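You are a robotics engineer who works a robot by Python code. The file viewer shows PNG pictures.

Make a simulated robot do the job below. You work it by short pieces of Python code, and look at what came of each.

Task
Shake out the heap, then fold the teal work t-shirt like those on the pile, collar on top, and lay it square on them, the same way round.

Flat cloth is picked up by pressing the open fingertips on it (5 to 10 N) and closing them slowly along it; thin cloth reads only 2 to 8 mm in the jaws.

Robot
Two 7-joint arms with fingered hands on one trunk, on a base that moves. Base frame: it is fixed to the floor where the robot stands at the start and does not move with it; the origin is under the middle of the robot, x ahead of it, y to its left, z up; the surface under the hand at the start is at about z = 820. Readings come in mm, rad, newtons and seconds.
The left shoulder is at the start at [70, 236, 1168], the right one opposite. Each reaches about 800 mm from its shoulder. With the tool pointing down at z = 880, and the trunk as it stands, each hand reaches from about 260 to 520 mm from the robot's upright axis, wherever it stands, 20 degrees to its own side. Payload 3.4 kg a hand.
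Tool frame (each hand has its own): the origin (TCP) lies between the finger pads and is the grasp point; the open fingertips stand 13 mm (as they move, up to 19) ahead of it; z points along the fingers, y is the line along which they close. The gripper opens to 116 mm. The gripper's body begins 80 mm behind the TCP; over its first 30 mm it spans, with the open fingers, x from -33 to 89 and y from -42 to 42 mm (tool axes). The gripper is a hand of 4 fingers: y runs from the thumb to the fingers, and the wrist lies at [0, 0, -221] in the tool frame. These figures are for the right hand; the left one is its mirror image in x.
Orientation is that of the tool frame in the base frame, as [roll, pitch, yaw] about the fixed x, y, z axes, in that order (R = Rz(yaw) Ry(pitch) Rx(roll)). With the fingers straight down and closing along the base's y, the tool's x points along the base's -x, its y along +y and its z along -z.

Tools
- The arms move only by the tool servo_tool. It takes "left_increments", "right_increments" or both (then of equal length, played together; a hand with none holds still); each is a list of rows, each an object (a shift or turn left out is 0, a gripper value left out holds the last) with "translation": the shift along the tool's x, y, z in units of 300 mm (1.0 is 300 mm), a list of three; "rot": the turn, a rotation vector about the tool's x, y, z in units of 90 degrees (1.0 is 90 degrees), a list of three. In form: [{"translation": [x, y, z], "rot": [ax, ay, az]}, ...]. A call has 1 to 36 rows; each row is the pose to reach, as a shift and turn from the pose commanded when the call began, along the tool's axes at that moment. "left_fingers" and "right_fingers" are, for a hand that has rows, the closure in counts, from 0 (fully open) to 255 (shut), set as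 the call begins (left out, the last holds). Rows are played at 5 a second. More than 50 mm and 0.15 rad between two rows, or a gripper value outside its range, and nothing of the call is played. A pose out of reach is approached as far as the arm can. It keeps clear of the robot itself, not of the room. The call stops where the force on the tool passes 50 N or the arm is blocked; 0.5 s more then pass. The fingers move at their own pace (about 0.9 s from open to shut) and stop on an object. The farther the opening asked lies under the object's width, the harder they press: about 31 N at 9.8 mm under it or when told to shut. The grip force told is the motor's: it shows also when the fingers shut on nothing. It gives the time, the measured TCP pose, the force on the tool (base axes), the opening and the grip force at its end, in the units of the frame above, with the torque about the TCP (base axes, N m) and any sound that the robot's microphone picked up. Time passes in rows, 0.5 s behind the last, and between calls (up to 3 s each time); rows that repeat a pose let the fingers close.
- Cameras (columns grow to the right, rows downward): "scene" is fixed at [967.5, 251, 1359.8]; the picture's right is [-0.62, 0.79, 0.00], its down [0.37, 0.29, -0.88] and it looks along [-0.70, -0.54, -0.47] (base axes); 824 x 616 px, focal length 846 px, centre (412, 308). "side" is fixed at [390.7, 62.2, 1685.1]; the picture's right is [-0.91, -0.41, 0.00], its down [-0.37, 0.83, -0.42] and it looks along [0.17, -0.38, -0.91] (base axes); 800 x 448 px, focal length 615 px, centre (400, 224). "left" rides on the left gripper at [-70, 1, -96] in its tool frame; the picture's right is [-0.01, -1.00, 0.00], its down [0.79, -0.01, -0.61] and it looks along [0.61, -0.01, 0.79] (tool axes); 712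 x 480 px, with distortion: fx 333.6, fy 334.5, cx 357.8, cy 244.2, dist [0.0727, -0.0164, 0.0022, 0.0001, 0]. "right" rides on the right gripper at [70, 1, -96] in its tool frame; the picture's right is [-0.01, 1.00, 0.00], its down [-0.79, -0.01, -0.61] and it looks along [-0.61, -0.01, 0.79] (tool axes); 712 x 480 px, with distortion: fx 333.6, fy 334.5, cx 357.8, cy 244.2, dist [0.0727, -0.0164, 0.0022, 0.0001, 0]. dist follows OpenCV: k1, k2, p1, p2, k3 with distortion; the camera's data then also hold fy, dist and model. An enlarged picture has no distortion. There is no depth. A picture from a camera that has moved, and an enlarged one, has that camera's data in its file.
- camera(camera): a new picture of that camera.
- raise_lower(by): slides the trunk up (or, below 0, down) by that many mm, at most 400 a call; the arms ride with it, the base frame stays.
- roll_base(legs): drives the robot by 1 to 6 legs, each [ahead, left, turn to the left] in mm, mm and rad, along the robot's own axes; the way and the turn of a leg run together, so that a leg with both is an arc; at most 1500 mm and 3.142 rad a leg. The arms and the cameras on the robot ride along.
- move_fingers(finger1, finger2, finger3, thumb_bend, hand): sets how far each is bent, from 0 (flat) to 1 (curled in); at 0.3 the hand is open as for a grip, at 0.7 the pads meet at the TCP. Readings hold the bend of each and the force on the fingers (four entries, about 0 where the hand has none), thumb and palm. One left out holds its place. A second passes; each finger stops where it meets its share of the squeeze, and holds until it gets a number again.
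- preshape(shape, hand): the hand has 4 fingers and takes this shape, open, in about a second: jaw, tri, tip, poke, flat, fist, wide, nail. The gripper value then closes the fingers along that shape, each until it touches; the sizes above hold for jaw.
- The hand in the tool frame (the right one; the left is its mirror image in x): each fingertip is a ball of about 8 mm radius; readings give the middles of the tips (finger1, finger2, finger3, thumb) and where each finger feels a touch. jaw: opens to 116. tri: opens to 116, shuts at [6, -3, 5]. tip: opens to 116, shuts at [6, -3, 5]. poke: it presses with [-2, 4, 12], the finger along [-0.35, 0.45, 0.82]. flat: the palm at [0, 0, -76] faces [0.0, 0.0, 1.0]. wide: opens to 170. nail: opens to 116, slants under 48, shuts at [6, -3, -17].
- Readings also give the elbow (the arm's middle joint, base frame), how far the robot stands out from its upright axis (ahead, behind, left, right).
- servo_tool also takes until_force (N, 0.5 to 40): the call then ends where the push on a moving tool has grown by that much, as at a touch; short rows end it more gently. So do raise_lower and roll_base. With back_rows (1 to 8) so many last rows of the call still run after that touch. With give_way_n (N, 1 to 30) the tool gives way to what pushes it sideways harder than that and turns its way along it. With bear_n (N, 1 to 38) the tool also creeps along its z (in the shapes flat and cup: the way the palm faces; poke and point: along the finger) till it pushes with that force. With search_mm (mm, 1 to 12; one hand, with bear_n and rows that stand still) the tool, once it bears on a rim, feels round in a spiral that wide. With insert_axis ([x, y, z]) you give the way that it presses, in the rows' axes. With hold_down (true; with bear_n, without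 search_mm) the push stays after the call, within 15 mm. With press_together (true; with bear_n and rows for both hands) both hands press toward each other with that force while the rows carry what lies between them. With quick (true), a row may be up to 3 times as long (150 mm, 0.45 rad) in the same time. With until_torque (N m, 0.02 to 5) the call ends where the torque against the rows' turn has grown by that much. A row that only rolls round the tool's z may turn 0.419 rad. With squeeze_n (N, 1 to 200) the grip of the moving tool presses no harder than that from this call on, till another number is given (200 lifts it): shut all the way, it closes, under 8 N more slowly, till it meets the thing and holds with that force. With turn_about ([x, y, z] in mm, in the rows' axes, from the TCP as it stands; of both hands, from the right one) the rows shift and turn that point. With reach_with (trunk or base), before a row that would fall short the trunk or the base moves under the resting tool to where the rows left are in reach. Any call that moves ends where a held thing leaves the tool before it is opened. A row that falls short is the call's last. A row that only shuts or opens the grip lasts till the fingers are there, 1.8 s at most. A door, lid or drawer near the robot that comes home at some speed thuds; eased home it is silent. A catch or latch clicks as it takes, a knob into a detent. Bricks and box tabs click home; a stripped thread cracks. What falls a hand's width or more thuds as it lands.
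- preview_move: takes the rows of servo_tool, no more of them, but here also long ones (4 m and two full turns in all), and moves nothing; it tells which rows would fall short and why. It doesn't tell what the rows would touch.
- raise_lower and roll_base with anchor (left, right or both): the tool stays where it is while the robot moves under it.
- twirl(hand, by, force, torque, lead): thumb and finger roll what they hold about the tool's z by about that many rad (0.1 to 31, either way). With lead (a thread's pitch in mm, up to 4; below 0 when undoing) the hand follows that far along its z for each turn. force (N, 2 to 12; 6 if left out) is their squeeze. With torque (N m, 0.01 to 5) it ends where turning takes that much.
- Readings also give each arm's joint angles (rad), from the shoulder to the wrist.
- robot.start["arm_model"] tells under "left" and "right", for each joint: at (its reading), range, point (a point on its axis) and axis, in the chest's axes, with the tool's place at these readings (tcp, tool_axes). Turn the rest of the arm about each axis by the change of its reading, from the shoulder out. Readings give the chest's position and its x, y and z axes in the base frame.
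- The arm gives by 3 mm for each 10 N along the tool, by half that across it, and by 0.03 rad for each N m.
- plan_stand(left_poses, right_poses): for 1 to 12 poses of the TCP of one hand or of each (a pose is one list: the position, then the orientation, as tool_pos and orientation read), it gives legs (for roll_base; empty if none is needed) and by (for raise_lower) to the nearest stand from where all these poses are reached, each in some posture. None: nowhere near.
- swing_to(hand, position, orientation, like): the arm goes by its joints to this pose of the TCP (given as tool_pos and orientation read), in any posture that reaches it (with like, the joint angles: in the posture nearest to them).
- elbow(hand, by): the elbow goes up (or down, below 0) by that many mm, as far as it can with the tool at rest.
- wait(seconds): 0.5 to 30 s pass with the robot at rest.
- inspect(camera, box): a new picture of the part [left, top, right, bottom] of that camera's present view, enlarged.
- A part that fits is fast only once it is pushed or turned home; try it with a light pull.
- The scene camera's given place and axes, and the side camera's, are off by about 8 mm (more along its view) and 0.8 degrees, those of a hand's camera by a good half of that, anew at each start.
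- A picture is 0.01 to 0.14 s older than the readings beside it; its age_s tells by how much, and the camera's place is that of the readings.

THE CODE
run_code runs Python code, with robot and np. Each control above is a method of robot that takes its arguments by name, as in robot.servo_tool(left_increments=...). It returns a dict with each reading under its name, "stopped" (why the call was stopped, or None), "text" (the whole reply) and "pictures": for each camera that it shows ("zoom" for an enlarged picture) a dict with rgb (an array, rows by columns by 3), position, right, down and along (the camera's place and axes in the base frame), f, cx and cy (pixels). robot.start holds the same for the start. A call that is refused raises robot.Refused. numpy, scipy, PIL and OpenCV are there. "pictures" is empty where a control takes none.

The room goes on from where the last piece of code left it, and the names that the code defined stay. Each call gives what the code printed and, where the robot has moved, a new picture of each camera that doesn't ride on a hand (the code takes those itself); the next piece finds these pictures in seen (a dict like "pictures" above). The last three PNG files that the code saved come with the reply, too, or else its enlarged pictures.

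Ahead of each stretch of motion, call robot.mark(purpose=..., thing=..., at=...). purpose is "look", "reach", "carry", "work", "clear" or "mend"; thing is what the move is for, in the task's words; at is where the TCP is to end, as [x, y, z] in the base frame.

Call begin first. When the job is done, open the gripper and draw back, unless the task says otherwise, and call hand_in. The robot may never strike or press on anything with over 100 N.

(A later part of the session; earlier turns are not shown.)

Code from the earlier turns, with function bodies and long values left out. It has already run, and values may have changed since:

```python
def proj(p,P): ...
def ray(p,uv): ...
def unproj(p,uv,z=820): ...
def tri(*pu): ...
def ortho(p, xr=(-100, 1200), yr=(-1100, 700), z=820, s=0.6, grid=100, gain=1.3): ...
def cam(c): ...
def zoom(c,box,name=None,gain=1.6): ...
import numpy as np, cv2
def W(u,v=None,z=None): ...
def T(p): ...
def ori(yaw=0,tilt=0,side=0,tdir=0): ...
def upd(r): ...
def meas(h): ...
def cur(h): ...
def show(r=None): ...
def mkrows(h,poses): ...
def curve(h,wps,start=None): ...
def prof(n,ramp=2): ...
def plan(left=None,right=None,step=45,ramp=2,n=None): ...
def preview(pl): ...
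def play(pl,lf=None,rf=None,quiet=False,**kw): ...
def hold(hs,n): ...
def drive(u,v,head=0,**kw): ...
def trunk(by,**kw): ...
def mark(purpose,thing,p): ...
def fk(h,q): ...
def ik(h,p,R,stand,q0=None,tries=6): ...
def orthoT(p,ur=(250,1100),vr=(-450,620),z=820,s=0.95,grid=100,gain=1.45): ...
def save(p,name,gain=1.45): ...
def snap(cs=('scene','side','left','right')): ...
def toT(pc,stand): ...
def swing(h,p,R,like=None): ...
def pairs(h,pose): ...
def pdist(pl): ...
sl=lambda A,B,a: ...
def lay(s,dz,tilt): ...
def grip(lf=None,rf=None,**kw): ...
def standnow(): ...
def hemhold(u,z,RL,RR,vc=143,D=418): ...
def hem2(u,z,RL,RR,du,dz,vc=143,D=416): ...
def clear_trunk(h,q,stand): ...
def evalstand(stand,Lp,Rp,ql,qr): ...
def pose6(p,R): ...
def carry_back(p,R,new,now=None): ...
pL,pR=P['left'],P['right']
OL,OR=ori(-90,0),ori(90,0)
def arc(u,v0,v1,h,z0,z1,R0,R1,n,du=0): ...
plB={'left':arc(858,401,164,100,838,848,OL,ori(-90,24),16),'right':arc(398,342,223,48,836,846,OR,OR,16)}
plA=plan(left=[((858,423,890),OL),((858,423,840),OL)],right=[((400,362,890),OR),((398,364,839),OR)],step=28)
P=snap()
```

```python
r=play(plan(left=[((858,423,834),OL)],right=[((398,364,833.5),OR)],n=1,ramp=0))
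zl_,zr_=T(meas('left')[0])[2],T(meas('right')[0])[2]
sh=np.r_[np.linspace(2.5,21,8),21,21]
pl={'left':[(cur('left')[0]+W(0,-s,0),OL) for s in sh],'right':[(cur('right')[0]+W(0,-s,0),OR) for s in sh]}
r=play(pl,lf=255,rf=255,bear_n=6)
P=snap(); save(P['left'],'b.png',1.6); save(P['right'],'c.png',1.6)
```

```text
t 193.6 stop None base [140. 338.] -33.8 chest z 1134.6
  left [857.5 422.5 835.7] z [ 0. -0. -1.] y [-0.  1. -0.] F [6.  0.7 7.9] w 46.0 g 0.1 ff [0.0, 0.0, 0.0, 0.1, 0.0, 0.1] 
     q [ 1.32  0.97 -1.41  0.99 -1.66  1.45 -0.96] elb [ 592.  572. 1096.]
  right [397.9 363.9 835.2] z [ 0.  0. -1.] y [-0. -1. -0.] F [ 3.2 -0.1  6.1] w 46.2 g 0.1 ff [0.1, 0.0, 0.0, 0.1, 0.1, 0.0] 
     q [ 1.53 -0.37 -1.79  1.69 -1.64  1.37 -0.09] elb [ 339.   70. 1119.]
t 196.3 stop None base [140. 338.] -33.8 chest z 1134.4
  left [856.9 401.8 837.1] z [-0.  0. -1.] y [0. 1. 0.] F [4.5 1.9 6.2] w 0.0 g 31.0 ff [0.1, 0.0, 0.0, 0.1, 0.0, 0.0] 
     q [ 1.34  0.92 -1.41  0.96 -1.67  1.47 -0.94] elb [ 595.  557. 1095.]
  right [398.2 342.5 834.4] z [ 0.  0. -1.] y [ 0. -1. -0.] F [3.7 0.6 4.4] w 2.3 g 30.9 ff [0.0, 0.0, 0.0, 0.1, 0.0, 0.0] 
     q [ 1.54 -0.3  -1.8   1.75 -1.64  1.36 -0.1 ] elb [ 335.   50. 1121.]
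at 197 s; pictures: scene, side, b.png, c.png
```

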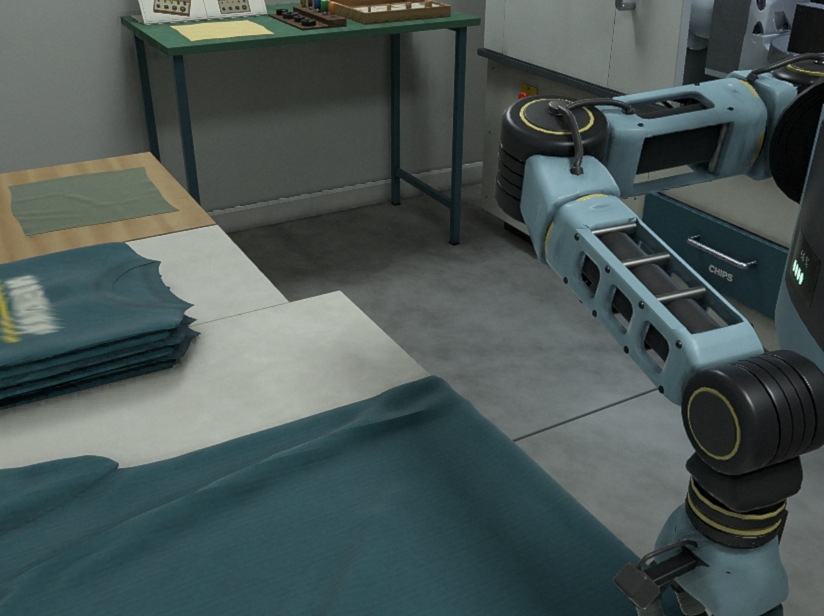

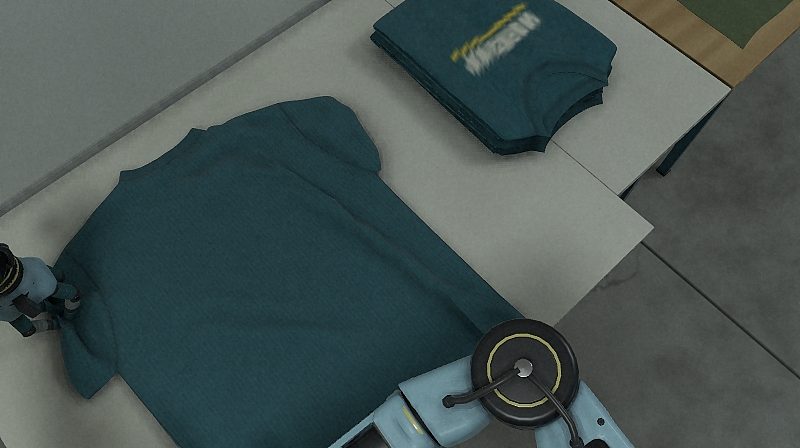

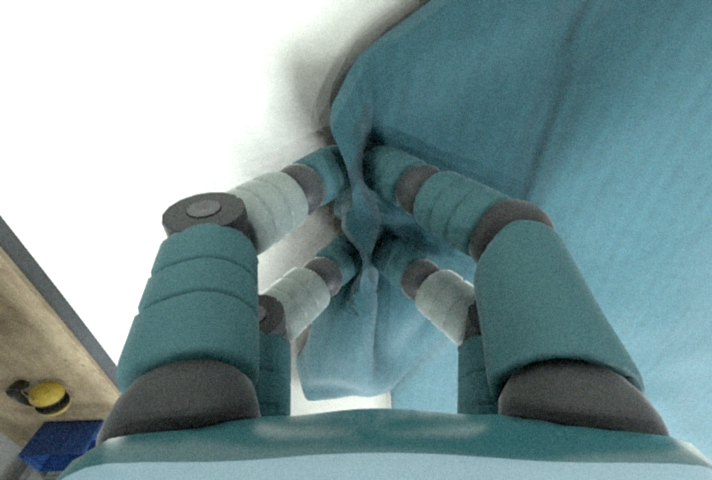

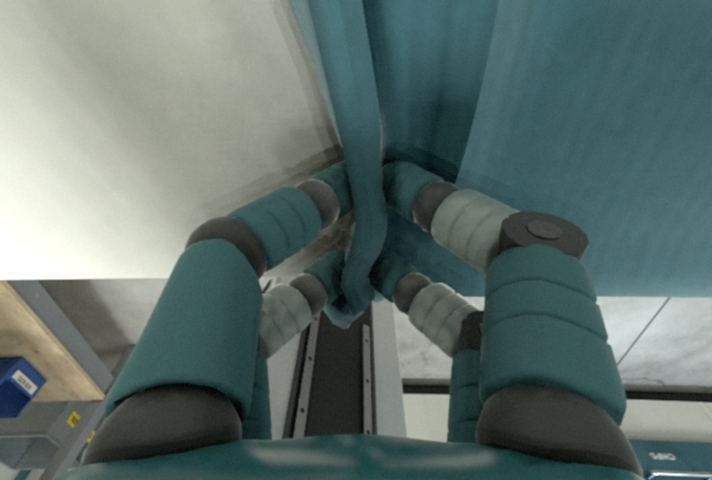

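```python
mark('work','teal t-shirt (fold left side)',(858,166,850))
plB={'left':arc(858,402,166,108,837,851,OL,ori(-90,24),18,du=2),'right':arc(398,342.5,224,58,835,846,OR,OR,18,du=-2)}
r=preview(plB)
if 'every row' in r['text']:
    r=play(plB)
    P=snap(); orthoT(P['side']).save('a.png'); save(P['left'],'b.png',1.6); save(P['right'],'c.png',1.6)
```

```text
18 rows; every row is in reach
left fingertips at the last pose, as now bent (base frame): [[878.0, -180.0, 852.0], [844.0, -172.0, 835.0], [837.0, -186.0, 837.0], [871.0, -195.0, 852.0]]
right fingertips at the last pose, as now bent (base frame): [[467.0, 30.0, 841.0], [434.0, 51.0, 842.0], [440.0, 65.0, 842.0], [473.0, 45.0, 840.0]]
t 200.9 stop None base [140. 338.] -33.8 chest z 1134.5
  left [858.2 165.2 849.4] z [ 0.41 -0.   -0.91] y [-0.  1. -0.] F [4.6 2.3 1.9] w 0.0 g 31.6 ff [0.1, 0.1, 0.0, 0.0, 0.0, 0.1] 
     q [ 1.4   0.39 -1.52  0.84 -2.07  1.26 -0.44] elb [ 589.  413. 1091.]
  right [397.9 224.  844.7] z [ 0.  0. -1.] y [-0. -1. -0.] F [ 3.9 -0.7  2.5] w 2.7 g 30.3 ff [0.0, 0.0, 0.0, 0.0, 0.0, 0.0] 
     q [ 1.58  0.12 -1.79  2.02 -1.66  1.37 -0.26] elb [ 291.  -55. 1130.]
at 201 s; pictures: scene, side, a.png, b.png, c.png
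```

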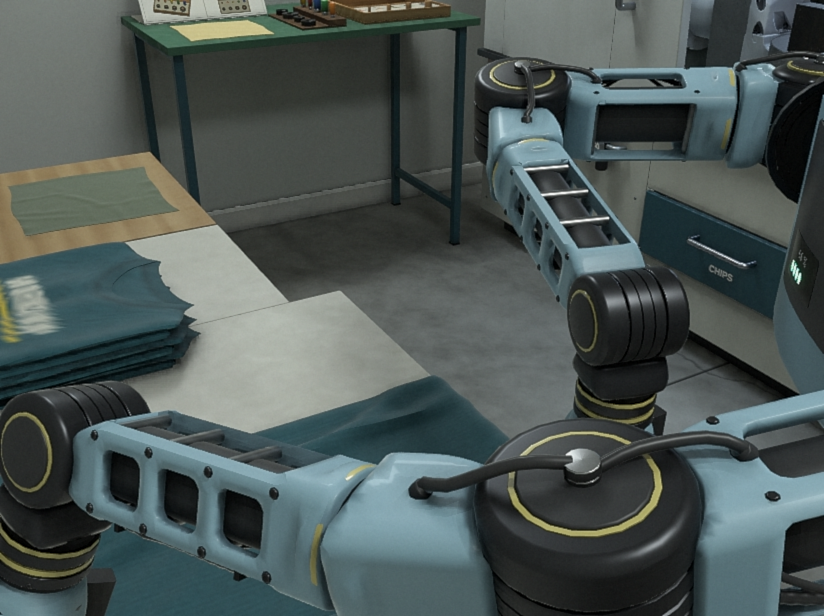

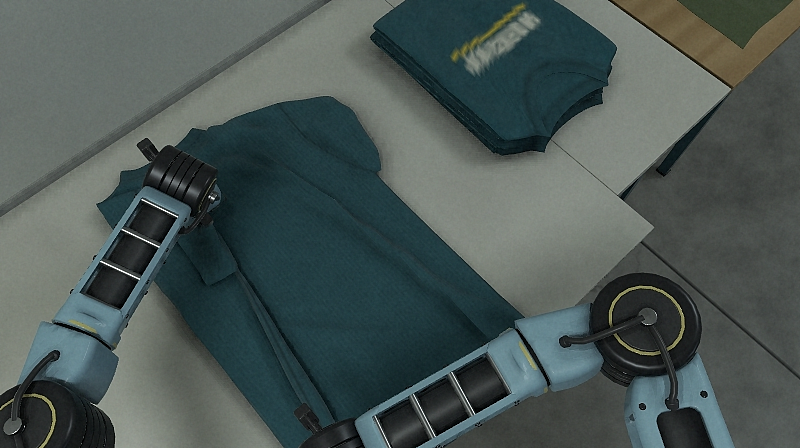

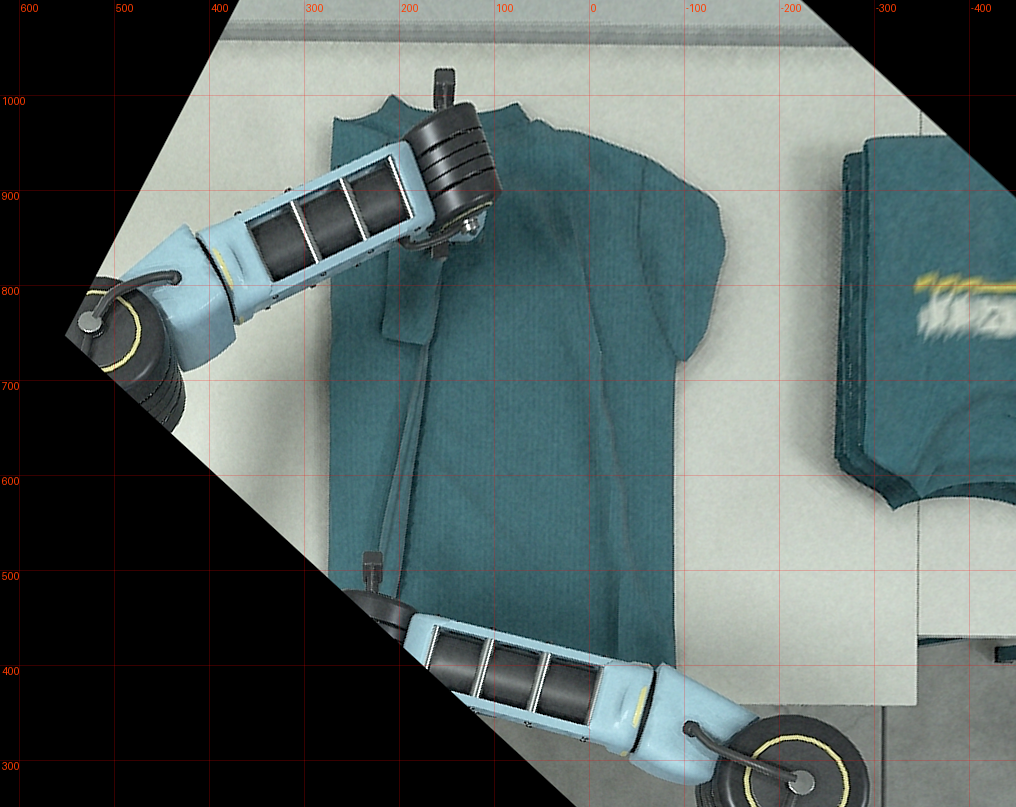

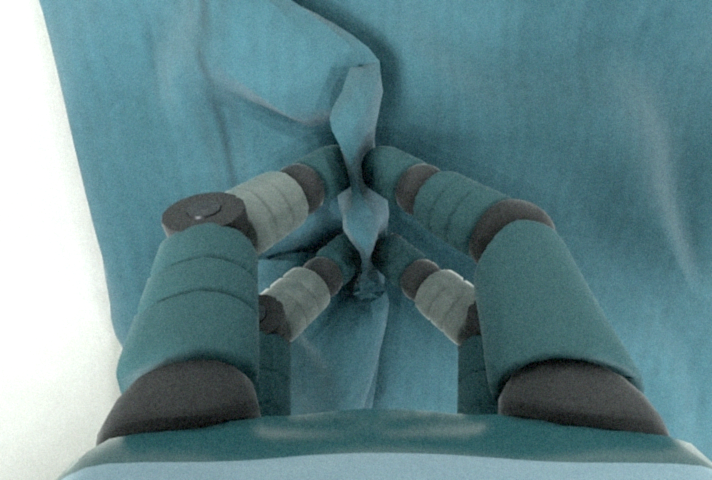

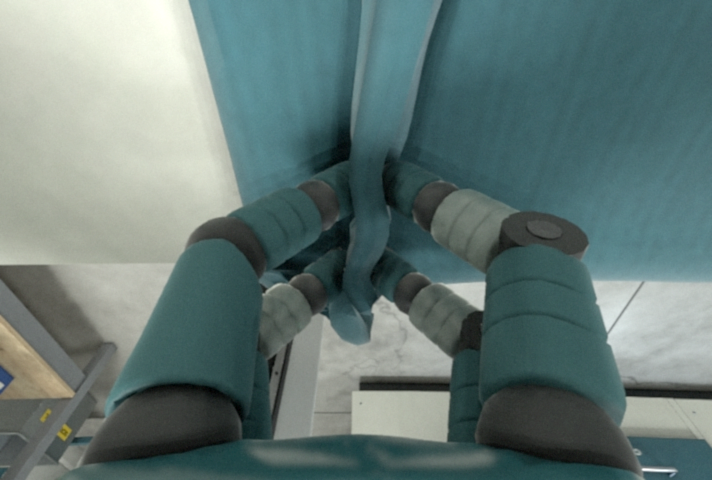

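```python
mark('clear','teal t-shirt',(858,150,900))
sh=[0,4,9,14,18,20]
pl={'left':[(cur('left')[0]+W(0,-s,0),cur('left')[1]) for s in sh],'right':[(cur('right')[0]+W(0,-s,0),OR) for s in sh]}
r=play(pl,lf=125,rf=125)
P=snap(); orthoT(P['side']).save('a.png'); save(P['left'],'b.png',1.6); save(P['right'],'c.png',1.6)
```

```text
t 203.6 stop None base [140. 338.] -33.8 chest z 1134.5
  left [858.9 145.1 848.6] z [ 0.41 -0.   -0.91] y [-0.  1. -0.] F [5.4 2.  1.1] w 59.3 g 0.1 ff [0.1, 0.0, 0.0, 0.0, 0.0, 0.0] 
     q [ 1.4   0.28 -1.51  0.68 -2.06  1.24 -0.48] elb [ 579.  385. 1091.]
  right [397.7 204.  843.9] z [ 0.    0.01 -1.  ] y [-0.   -1.   -0.01] F [4.  0.7 1.7] w 59.7 g 0.1 ff [0.0, 0.0, 0.1, 0.1, 0.1, 0.1] 
     q [ 1.58  0.19 -1.8   2.05 -1.67  1.36 -0.3 ] elb [ 279.  -71. 1132.]
at 204 s; pictures: scene, side, a.png, b.png, c.png
```

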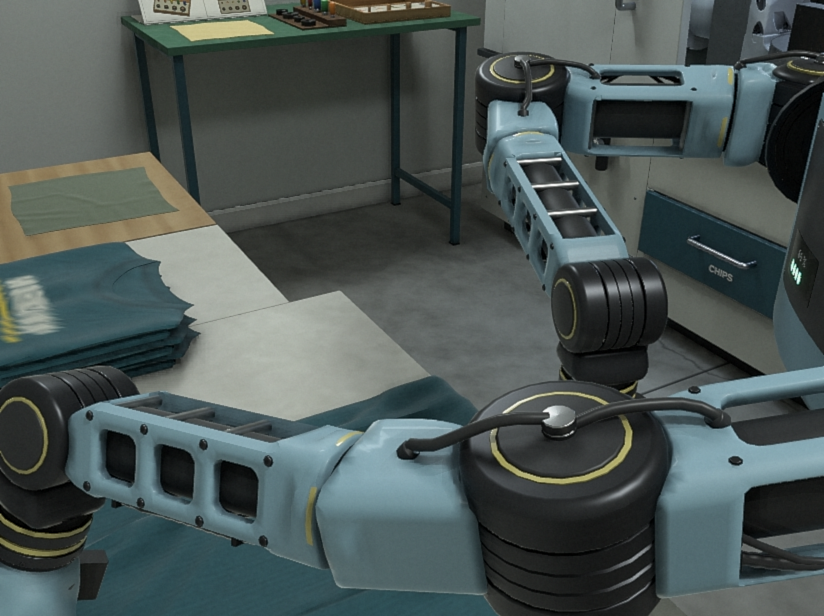

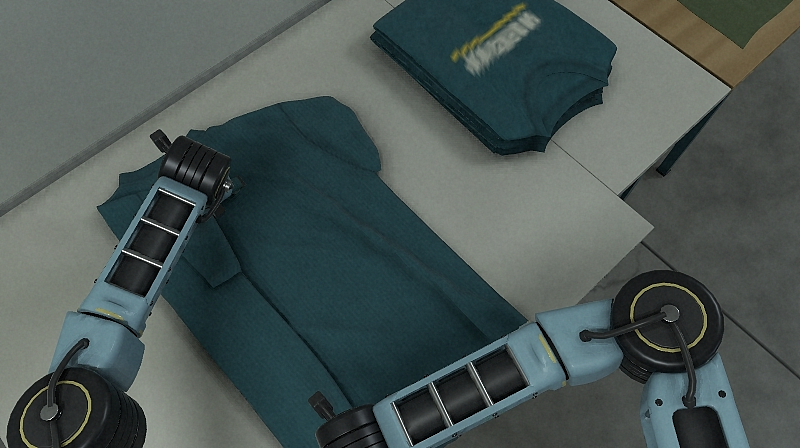

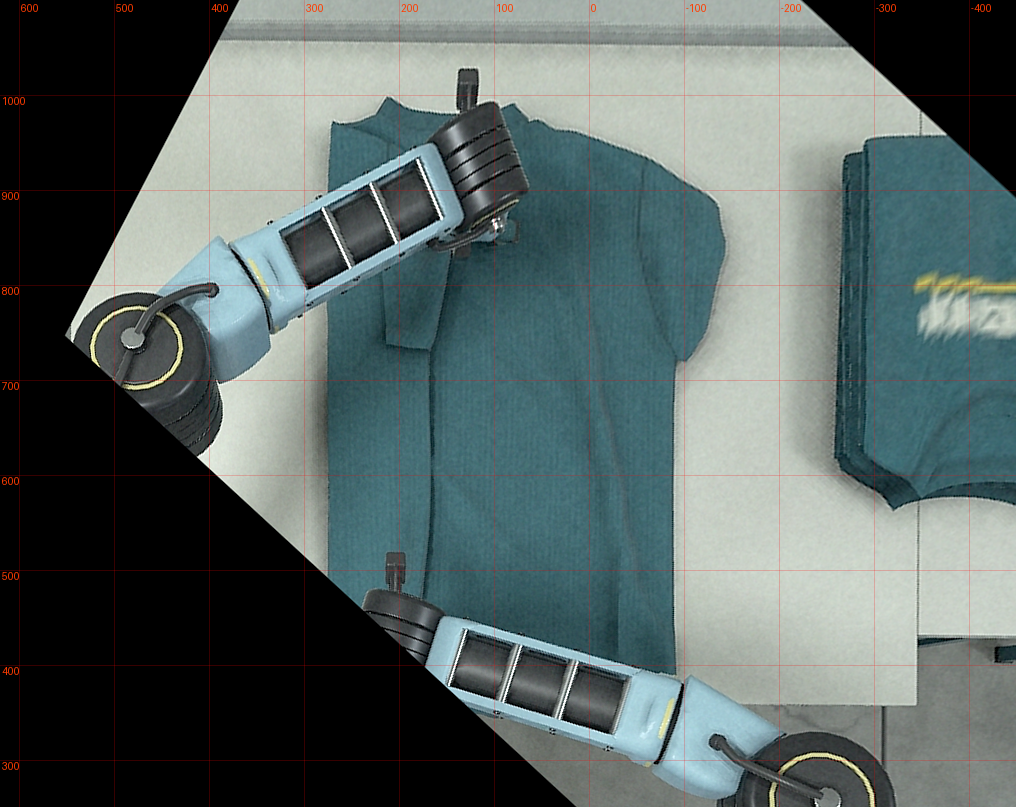

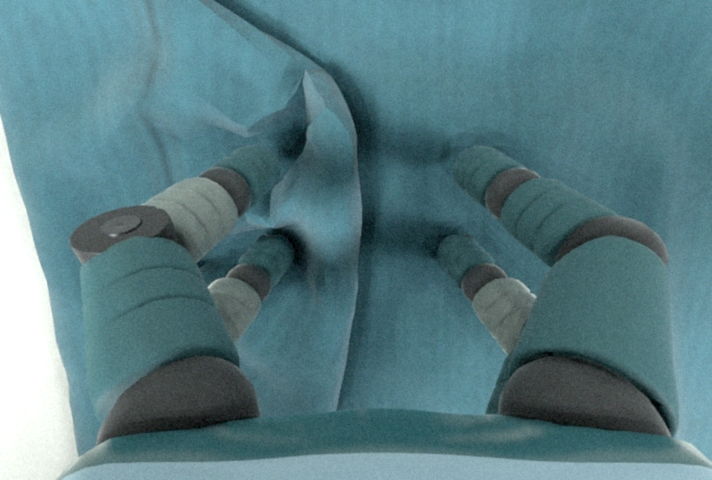

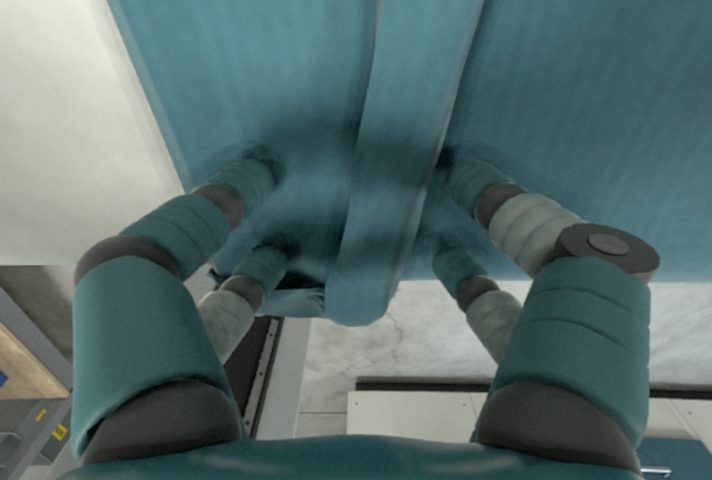

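```python
new=(140,-48,34,1134.5)
Lpre=carry_back((430,10,960),ori(-90,0),new); Rpre=carry_back((835,-125,960),ori(90,0),new)
print(Lpre[0].round(),Rpre[0].round())
RLn=cur('left')[1]; RRn=cur('right')[1]
pl=plan(left=[((845,145,900),RLn),((650,190,985),sl(RLn,Lpre[1],0.4)),Lpre],right=[((398,200,900),RRn),((420,-20,975),sl(RRn,Rpre[1],0.4)),Rpre],step=40)
r=preview(pl)
if 'every row' in r['text']:
    mark('reach','teal t-shirt right side',(858,-135,835))
    r=play(pl,lf=155,rf=155)
    P=snap(); orthoT(P['side']).save('a.png'); save(P['left'],'b.png',1.4)
```

```text
[303.  91. 960.] [ 331. -335.  960.]
18 rows; every row is in reach
left fingertips at the last pose, as now bent (base frame): [[353.0, -54.0, 950.0], [353.0, -16.0, 950.0], [278.0, -15.0, 949.0], [277.0, -52.0, 950.0]]
right fingertips at the last pose, as now bent (base frame): [[137.0, -456.0, 952.0], [137.0, -418.0, 952.0], [213.0, -420.0, 952.0], [213.0, -458.0, 952.0]]
t 209.1 stop None base [140. 338.] -33.8 chest z 1132.4
  left [303.8  90.9 954.8] z [ 0.  0. -1.] y [0.93 0.38 0.  ] F [8.  2.7 1.8] w 44.6 g 0.2 ff [0.0, 0.1, 0.1, 0.0, 0.0, 0.0] 
     q [ 1.62 -0.09 -1.47  1.8  -1.5   1.66 -0.26] elb [ 524.  301. 1149.]
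  right [ 332.1 -335.1  956.7] z [-0.    0.01 -1.  ] y [-0.93 -0.38 -0.  ] F [3.3 0.2 1.7] w 45.0 g 0.1 ff [0.1, 0.1, 0.1, 0.1, 0.1, 0.0] 
     q [ 1.74  1.04 -1.67  1.17 -1.51  1.65 -0.86] elb [  75. -170. 1156.]
at 209 s; pictures: scene, side, a.png, b.png
```

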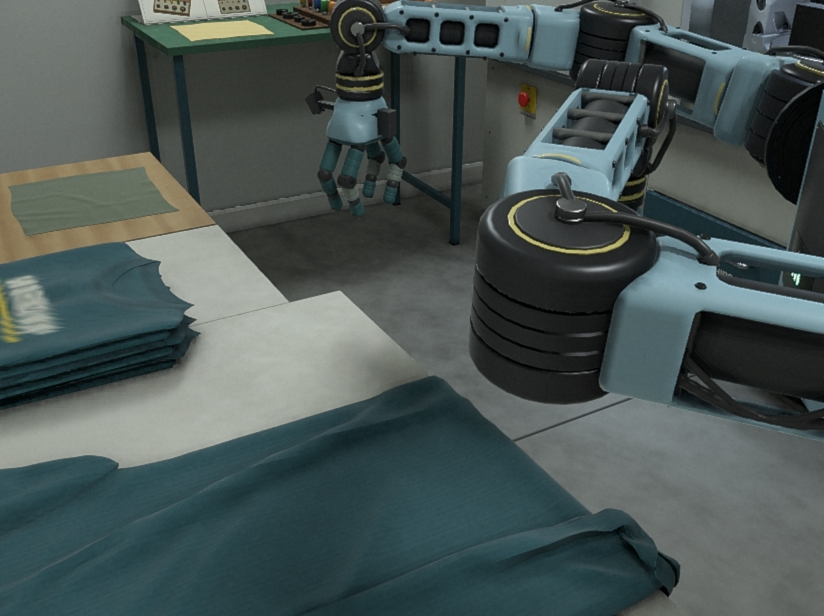

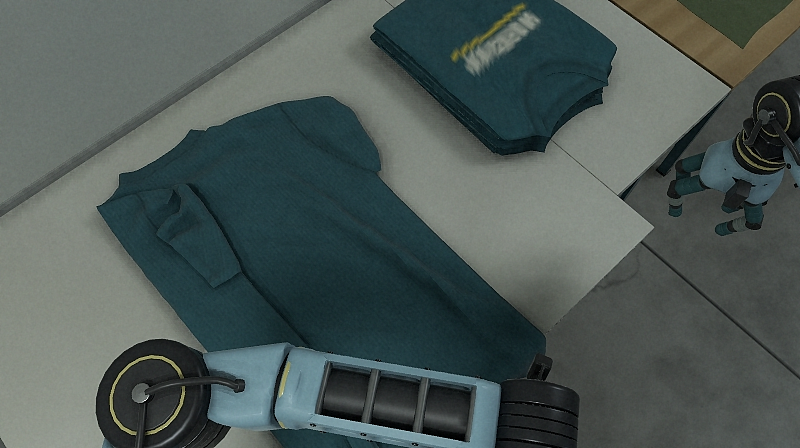

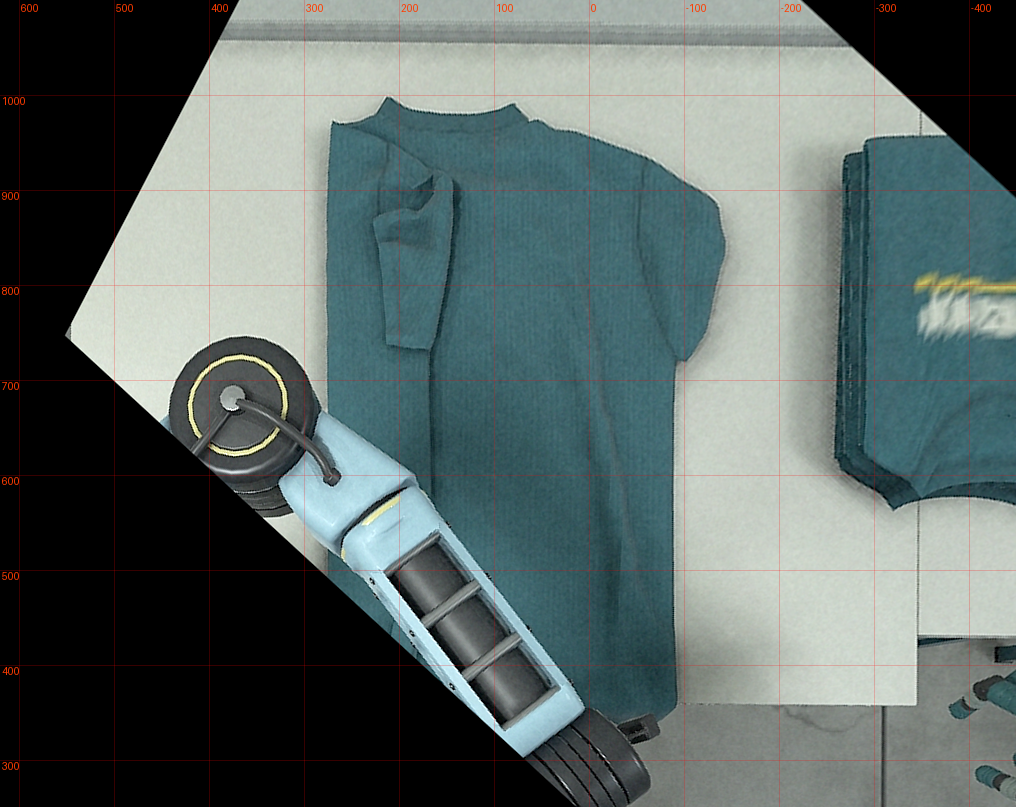

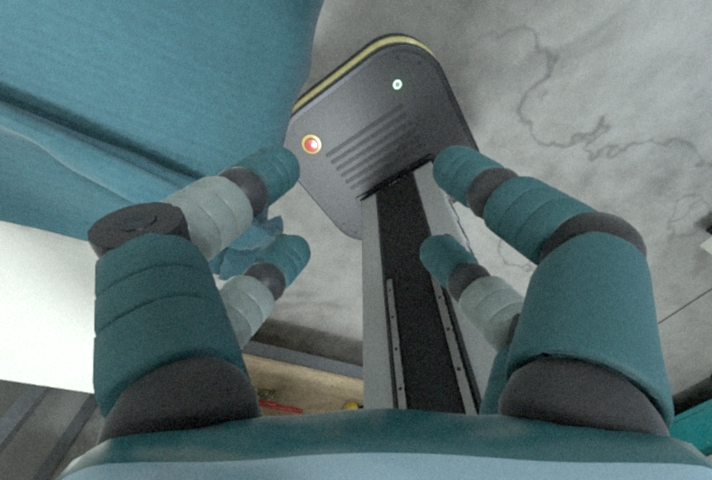

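```python
zs=zoom('scene',[500,470,700,616],'c.png',2.6)
r=drive(140,-46,34)
P=snap(); save(P['left'],'a.png',1.4); save(P['right'],'b.png',1.4)
```

```text
t 212.5 stop None base [137. -42.] 33.4 chest z 1132.5
  left [426.6  13.7 954.9] z [ 0.  0. -1.] y [0.01 1.   0.  ] F [0.6 8.7 1.5] w 44.6 g 0.0 ff [0.0, 0.0, 0.0, 0.0, 0.0, 0.0] 
     q [ 1.62 -0.09 -1.47  1.8  -1.5   1.66 -0.26] elb [ 319.  297. 1149.]
  right [ 830.2 -124.8  957.4] z [ 0.  0. -1.] y [-0.01 -1.   -0.  ] F [1.3 3.4 2.2] w 45.0 g 0.0 ff [0.0, 0.0, 0.0, 0.0, 0.0, 0.1] 
     q [ 1.74  1.05 -1.67  1.18 -1.51  1.64 -0.85] elb [ 579. -301. 1156.]
at 213 s; pictures: scene, side, c.png, a.png, b.png
```

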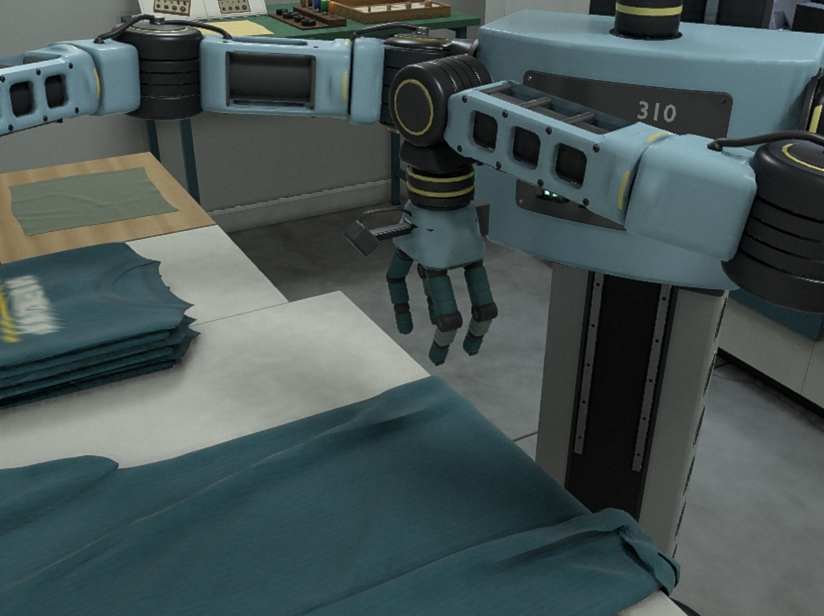

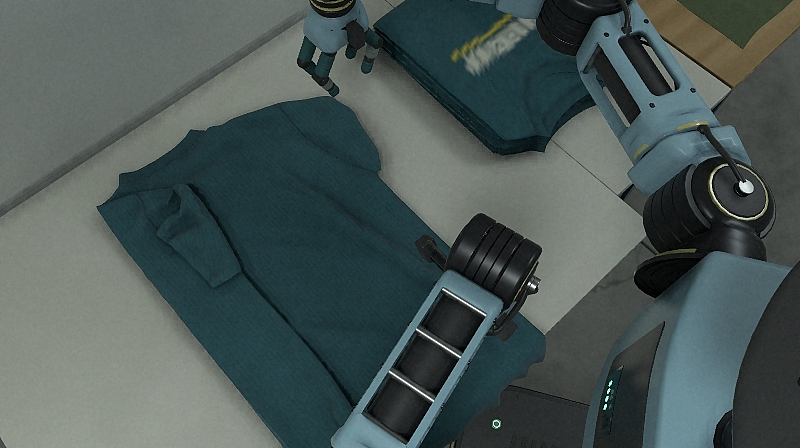

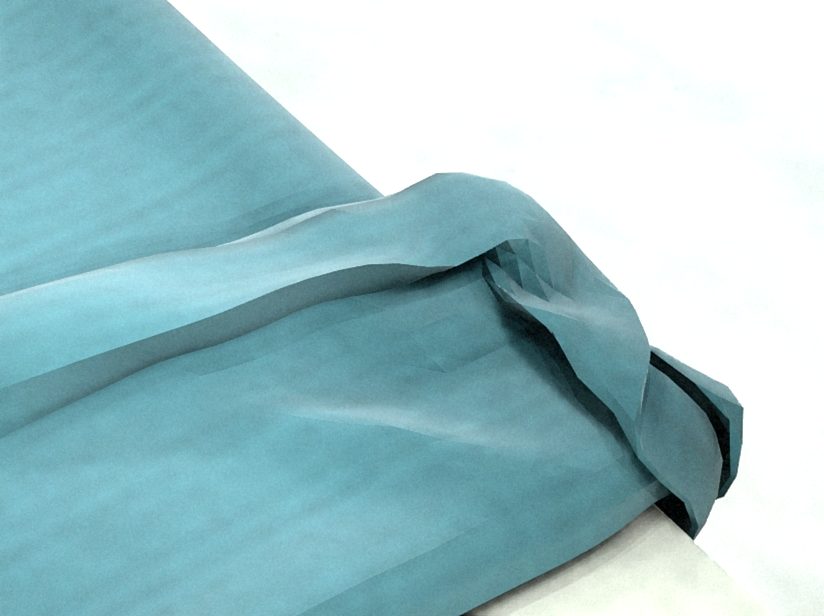

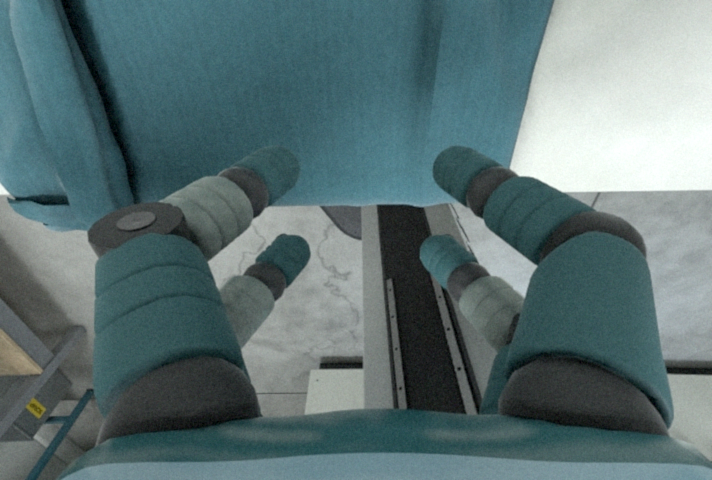

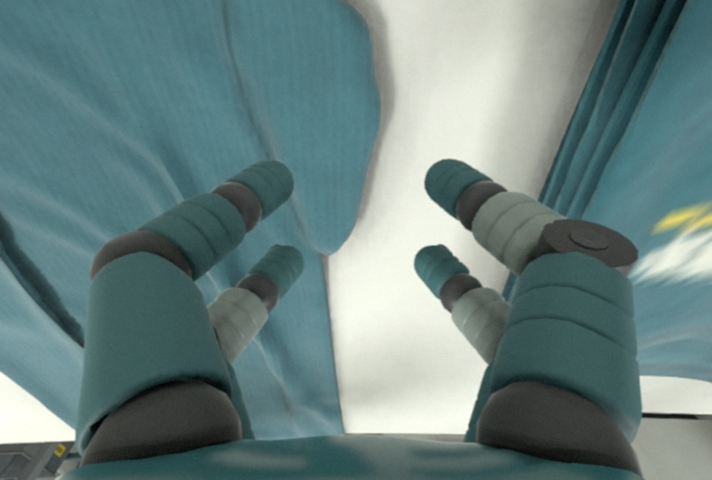

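```python
pL,pR=P['left'],P['right']
for n,uv,z in[('seam0',(553,0),824),('seam1',(531,85),824),('seam2',(511,165),824),('left flap edge',(72,0),830),('left flap edge2',(135,190),830),('left fold',(5,190),826)]: print('L',n,T(unproj(pL,uv,z)).round())
for n,uv,z in[('top',(345,0),830),('a',(369,28),830),('b',(381,110),830),('c',(349,237),830),('armpit',(327,255),824),('seam',(338,400),824)]: print('R',n,T(unproj(pR,uv,z)).round())
for uv in[(97,207),(150,275),(205,350),(278,445)]: print('S left edge',T(unproj(P['side'],uv,827)).round())
OLn,ORf=ori(-90,0),ori(90,0)
plA=plan(left=[((388,-80,890),OLn),((385,-83,840),OLn)],right=[((858,-130,890),ORf),((858,-130,840),ORf)],step=28)
plB={'right':arc(858,-109,115,108,837,853,ORf,ori(90,24),18,du=2),'left':arc(385,-62,58,60,835,846,OLn,OLn,18,du=-2)}
r=preview({h:plA[h]+plB[h] for h in plA})
```

```text
L seam0 [486. -90. 824.]
L seam1 [445. -92. 824.]
L seam2 [393. -95. 824.]
L left flap edge [484. 162. 830.]
L left flap edge2 [375. 176. 830.]
L left fold [372. 269. 826.]
R top [ 893. -119.  830.]
R a [ 880. -132.  830.]
R b [ 837. -140.  830.]
R c [ 737. -115.  830.]
R armpit [713. -95. 824.]
R seam [468. -91. 824.]
S left edge [965. 270. 827.]
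S left edge [814. 271. 827.]
S left edge [667. 276. 827.]
S left edge [498. 278. 827.]
27 rows; every row is in reach
left fingertips at the last pose, as now bent (base frame): [[407.0, -77.0, 841.0], [372.0, -62.0, 841.0], [348.0, -118.0, 841.0], [382.0, -133.0, 841.0]]
right fingertips at the last pose, as now bent (base frame): [[841.0, -266.0, 856.0], [809.0, -253.0, 840.0], [833.0, -196.0, 840.0], [865.0, -209.0, 856.0]]
at 213 s; pictures: scene, side
```

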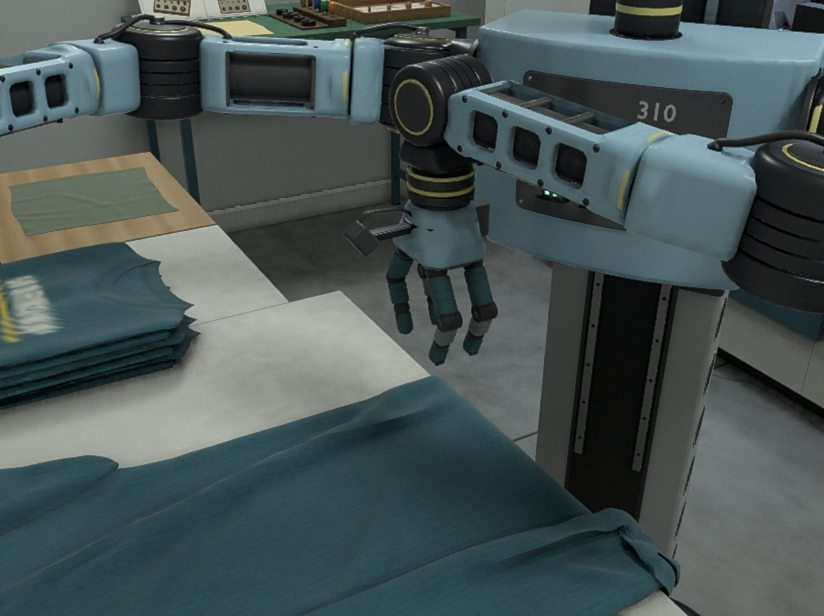

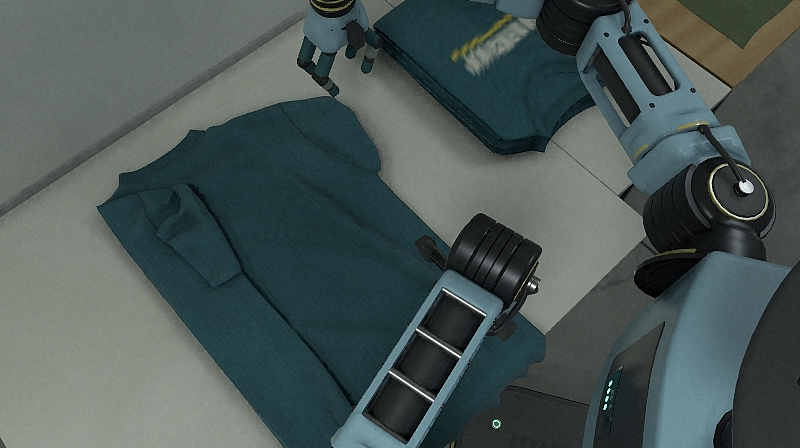

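```python
plA=plan(left=[((389,-84,890),OLn),((386,-87,840),OLn)],right=[((856,-128,890),ORf),((856,-128,840),ORf)],step=28)
plA['left']+= [(W(386,-87,835.5),OLn),(W(386,-87,833.5),OLn)]; plA['right']+=[(W(856,-128,836),ORf),(W(856,-128,834),ORf)]
r=preview(plA)
if 'every row' in r['text']:
    r=play(plA)
    sh=np.r_[np.linspace(2.5,21,8),21,21]
    pl={'left':[(cur('left')[0]+W(0,s,0),OLn) for s in sh],'right':[(cur('right')[0]+W(0,s,0),ORf) for s in sh]}
    if not r['stopped']: r=play(pl,lf=255,rf=255,bear_n=6)
    P=snap(); save(P['left'],'b.png',1.6); save(P['right'],'c.png',1.6)
```

```text
11 rows; every row is in reach
left fingertips at the last pose, as now bent (base frame): [[351.0, -211.0, 828.0], [316.0, -196.0, 828.0], [293.0, -252.0, 828.0], [326.0, -267.0, 828.0]]
right fingertips at the last pose, as now bent (base frame): [[744.0, -489.0, 828.0], [709.0, -474.0, 828.0], [733.0, -417.0, 829.0], [768.0, -432.0, 829.0]]
t 215.2 stop None base [137. -42.] 33.4 chest z 1133.4
  left [386.5 -88.  835. ] z [ 0.  0. -1.] y [0. 1. 0.] F [1.5 8.6 7.7] w 44.8 g 0.0 ff [0.0, 0.0, 0.1, 0.1, 0.1, 0.0] 
     q [ 1.41 -0.4  -1.74  1.66 -1.73  1.48 -0.07] elb [ 336.  211. 1089.]
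  right [ 856.7 -127.8  836.3] z [ 0.    0.01 -1.  ] y [-0.   -1.   -0.01] F [1.6 3.3 7.9] w 45.0 g 0.1 ff [0.0, 0.0, 0.0, 0.0, 0.0, 0.0] 
     q [ 1.48  0.93 -1.69  0.94 -1.5   1.38 -0.98] elb [ 589. -270. 1113.]
t 218.1 stop None base [137. -42.] 33.4 chest z 1133.2
  left [386.2 -66.9 836.2] z [-0. -0. -1.] y [ 0.  1. -0.] F [0.5 8.7 6.9] w 0.0 g 30.9 ff [0.0, 0.0, 0.1, 0.0, 0.0, 0.0] 
     q [ 1.42 -0.33 -1.74  1.73 -1.73  1.47 -0.07] elb [ 334.  233. 1091.]
  right [ 856.7 -107.9  837.4] z [ 0. -0. -1.] y [-0. -1.  0.] F [1.2 2.7 6.4] w 0.0 g 30.8 ff [0.0, 0.0, 0.1, 0.1, 0.1, 0.0] 
     q [ 1.48  0.88 -1.69  0.91 -1.51  1.39 -0.96] elb [ 593. -256. 1113.]
at 218 s; pictures: scene, side, b.png, c.png
```

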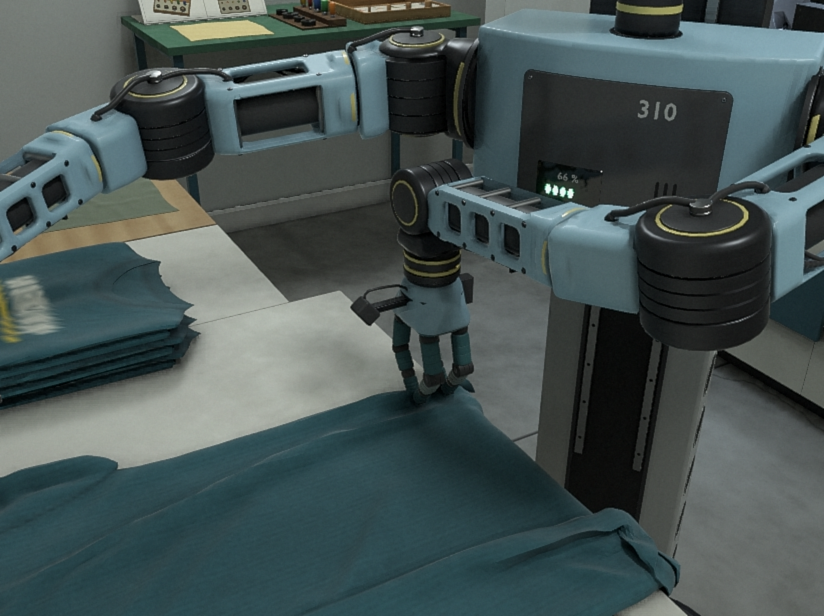

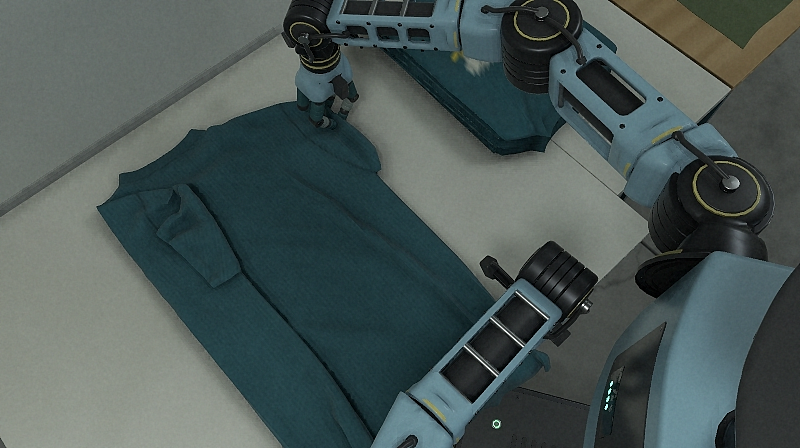

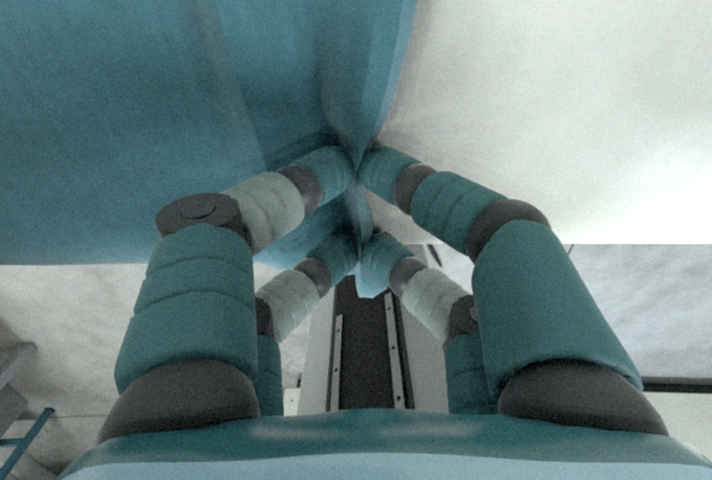

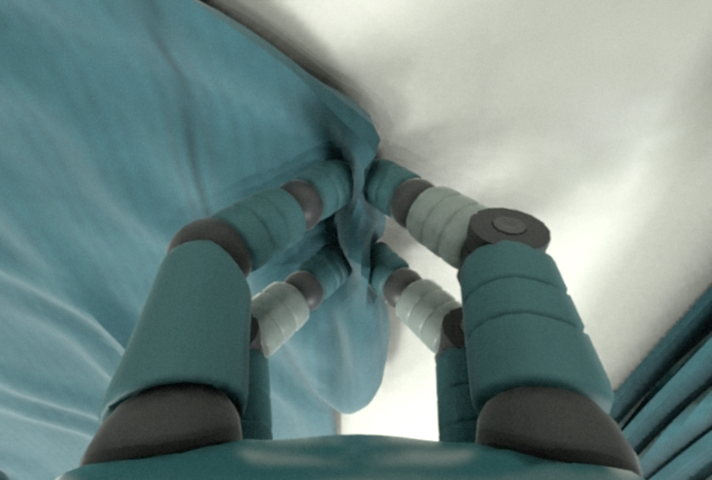

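```python
mark('work','teal t-shirt (fold right side)',(856,86,850))
plB={'right':arc(856,-108,86,95,837.5,851,ORf,ori(90,18),17,du=2),'left':arc(386,-67,61,64,836,846,OLn,OLn,17,du=-3)}
r=preview(plB)
if 'every row' in r['text']:
    r=play(plB)
    P=snap(); orthoT(P['side']).save('a.png'); save(P['left'],'b.png',1.6); save(P['right'],'c.png',1.6)
```

```text
17 rows; every row is in reach
left fingertips at the last pose, as now bent (base frame): [[402.0, -91.0, 840.0], [366.0, -78.0, 840.0], [360.0, -93.0, 839.0], [395.0, -105.0, 840.0]]
right fingertips at the last pose, as now bent (base frame): [[836.0, -269.0, 851.0], [804.0, -254.0, 838.0], [809.0, -239.0, 840.0], [841.0, -255.0, 851.0]]
t 222.0 stop None base [137. -42.] 33.4 chest z 1133.2
  left [386.2  61.6 844.9] z [ 0.    0.01 -1.  ] y [0.   1.   0.01] F [0.4 9.1 2.3] w 0.0 g 31.1 ff [0.0, 0.1, 0.0, 0.0, 0.0, 0.1] 
     q [ 1.46  0.13 -1.71  2.04 -1.75  1.49 -0.22] elb [ 290.  348. 1098.]
  right [855.1  86.6 850.8] z [ 0.31  0.   -0.95] y [ 0. -1. -0.] F [1.4 3.8 4.2] w 0.0 g 31.2 ff [0.1, 0.1, 0.0, 0.0, 0.0, 0.1] 
     q [ 1.51  0.48 -1.71  0.87 -1.78  1.23 -0.53] elb [ 592. -146. 1113.]
at 222 s; pictures: scene, side, a.png, b.png, c.png
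```

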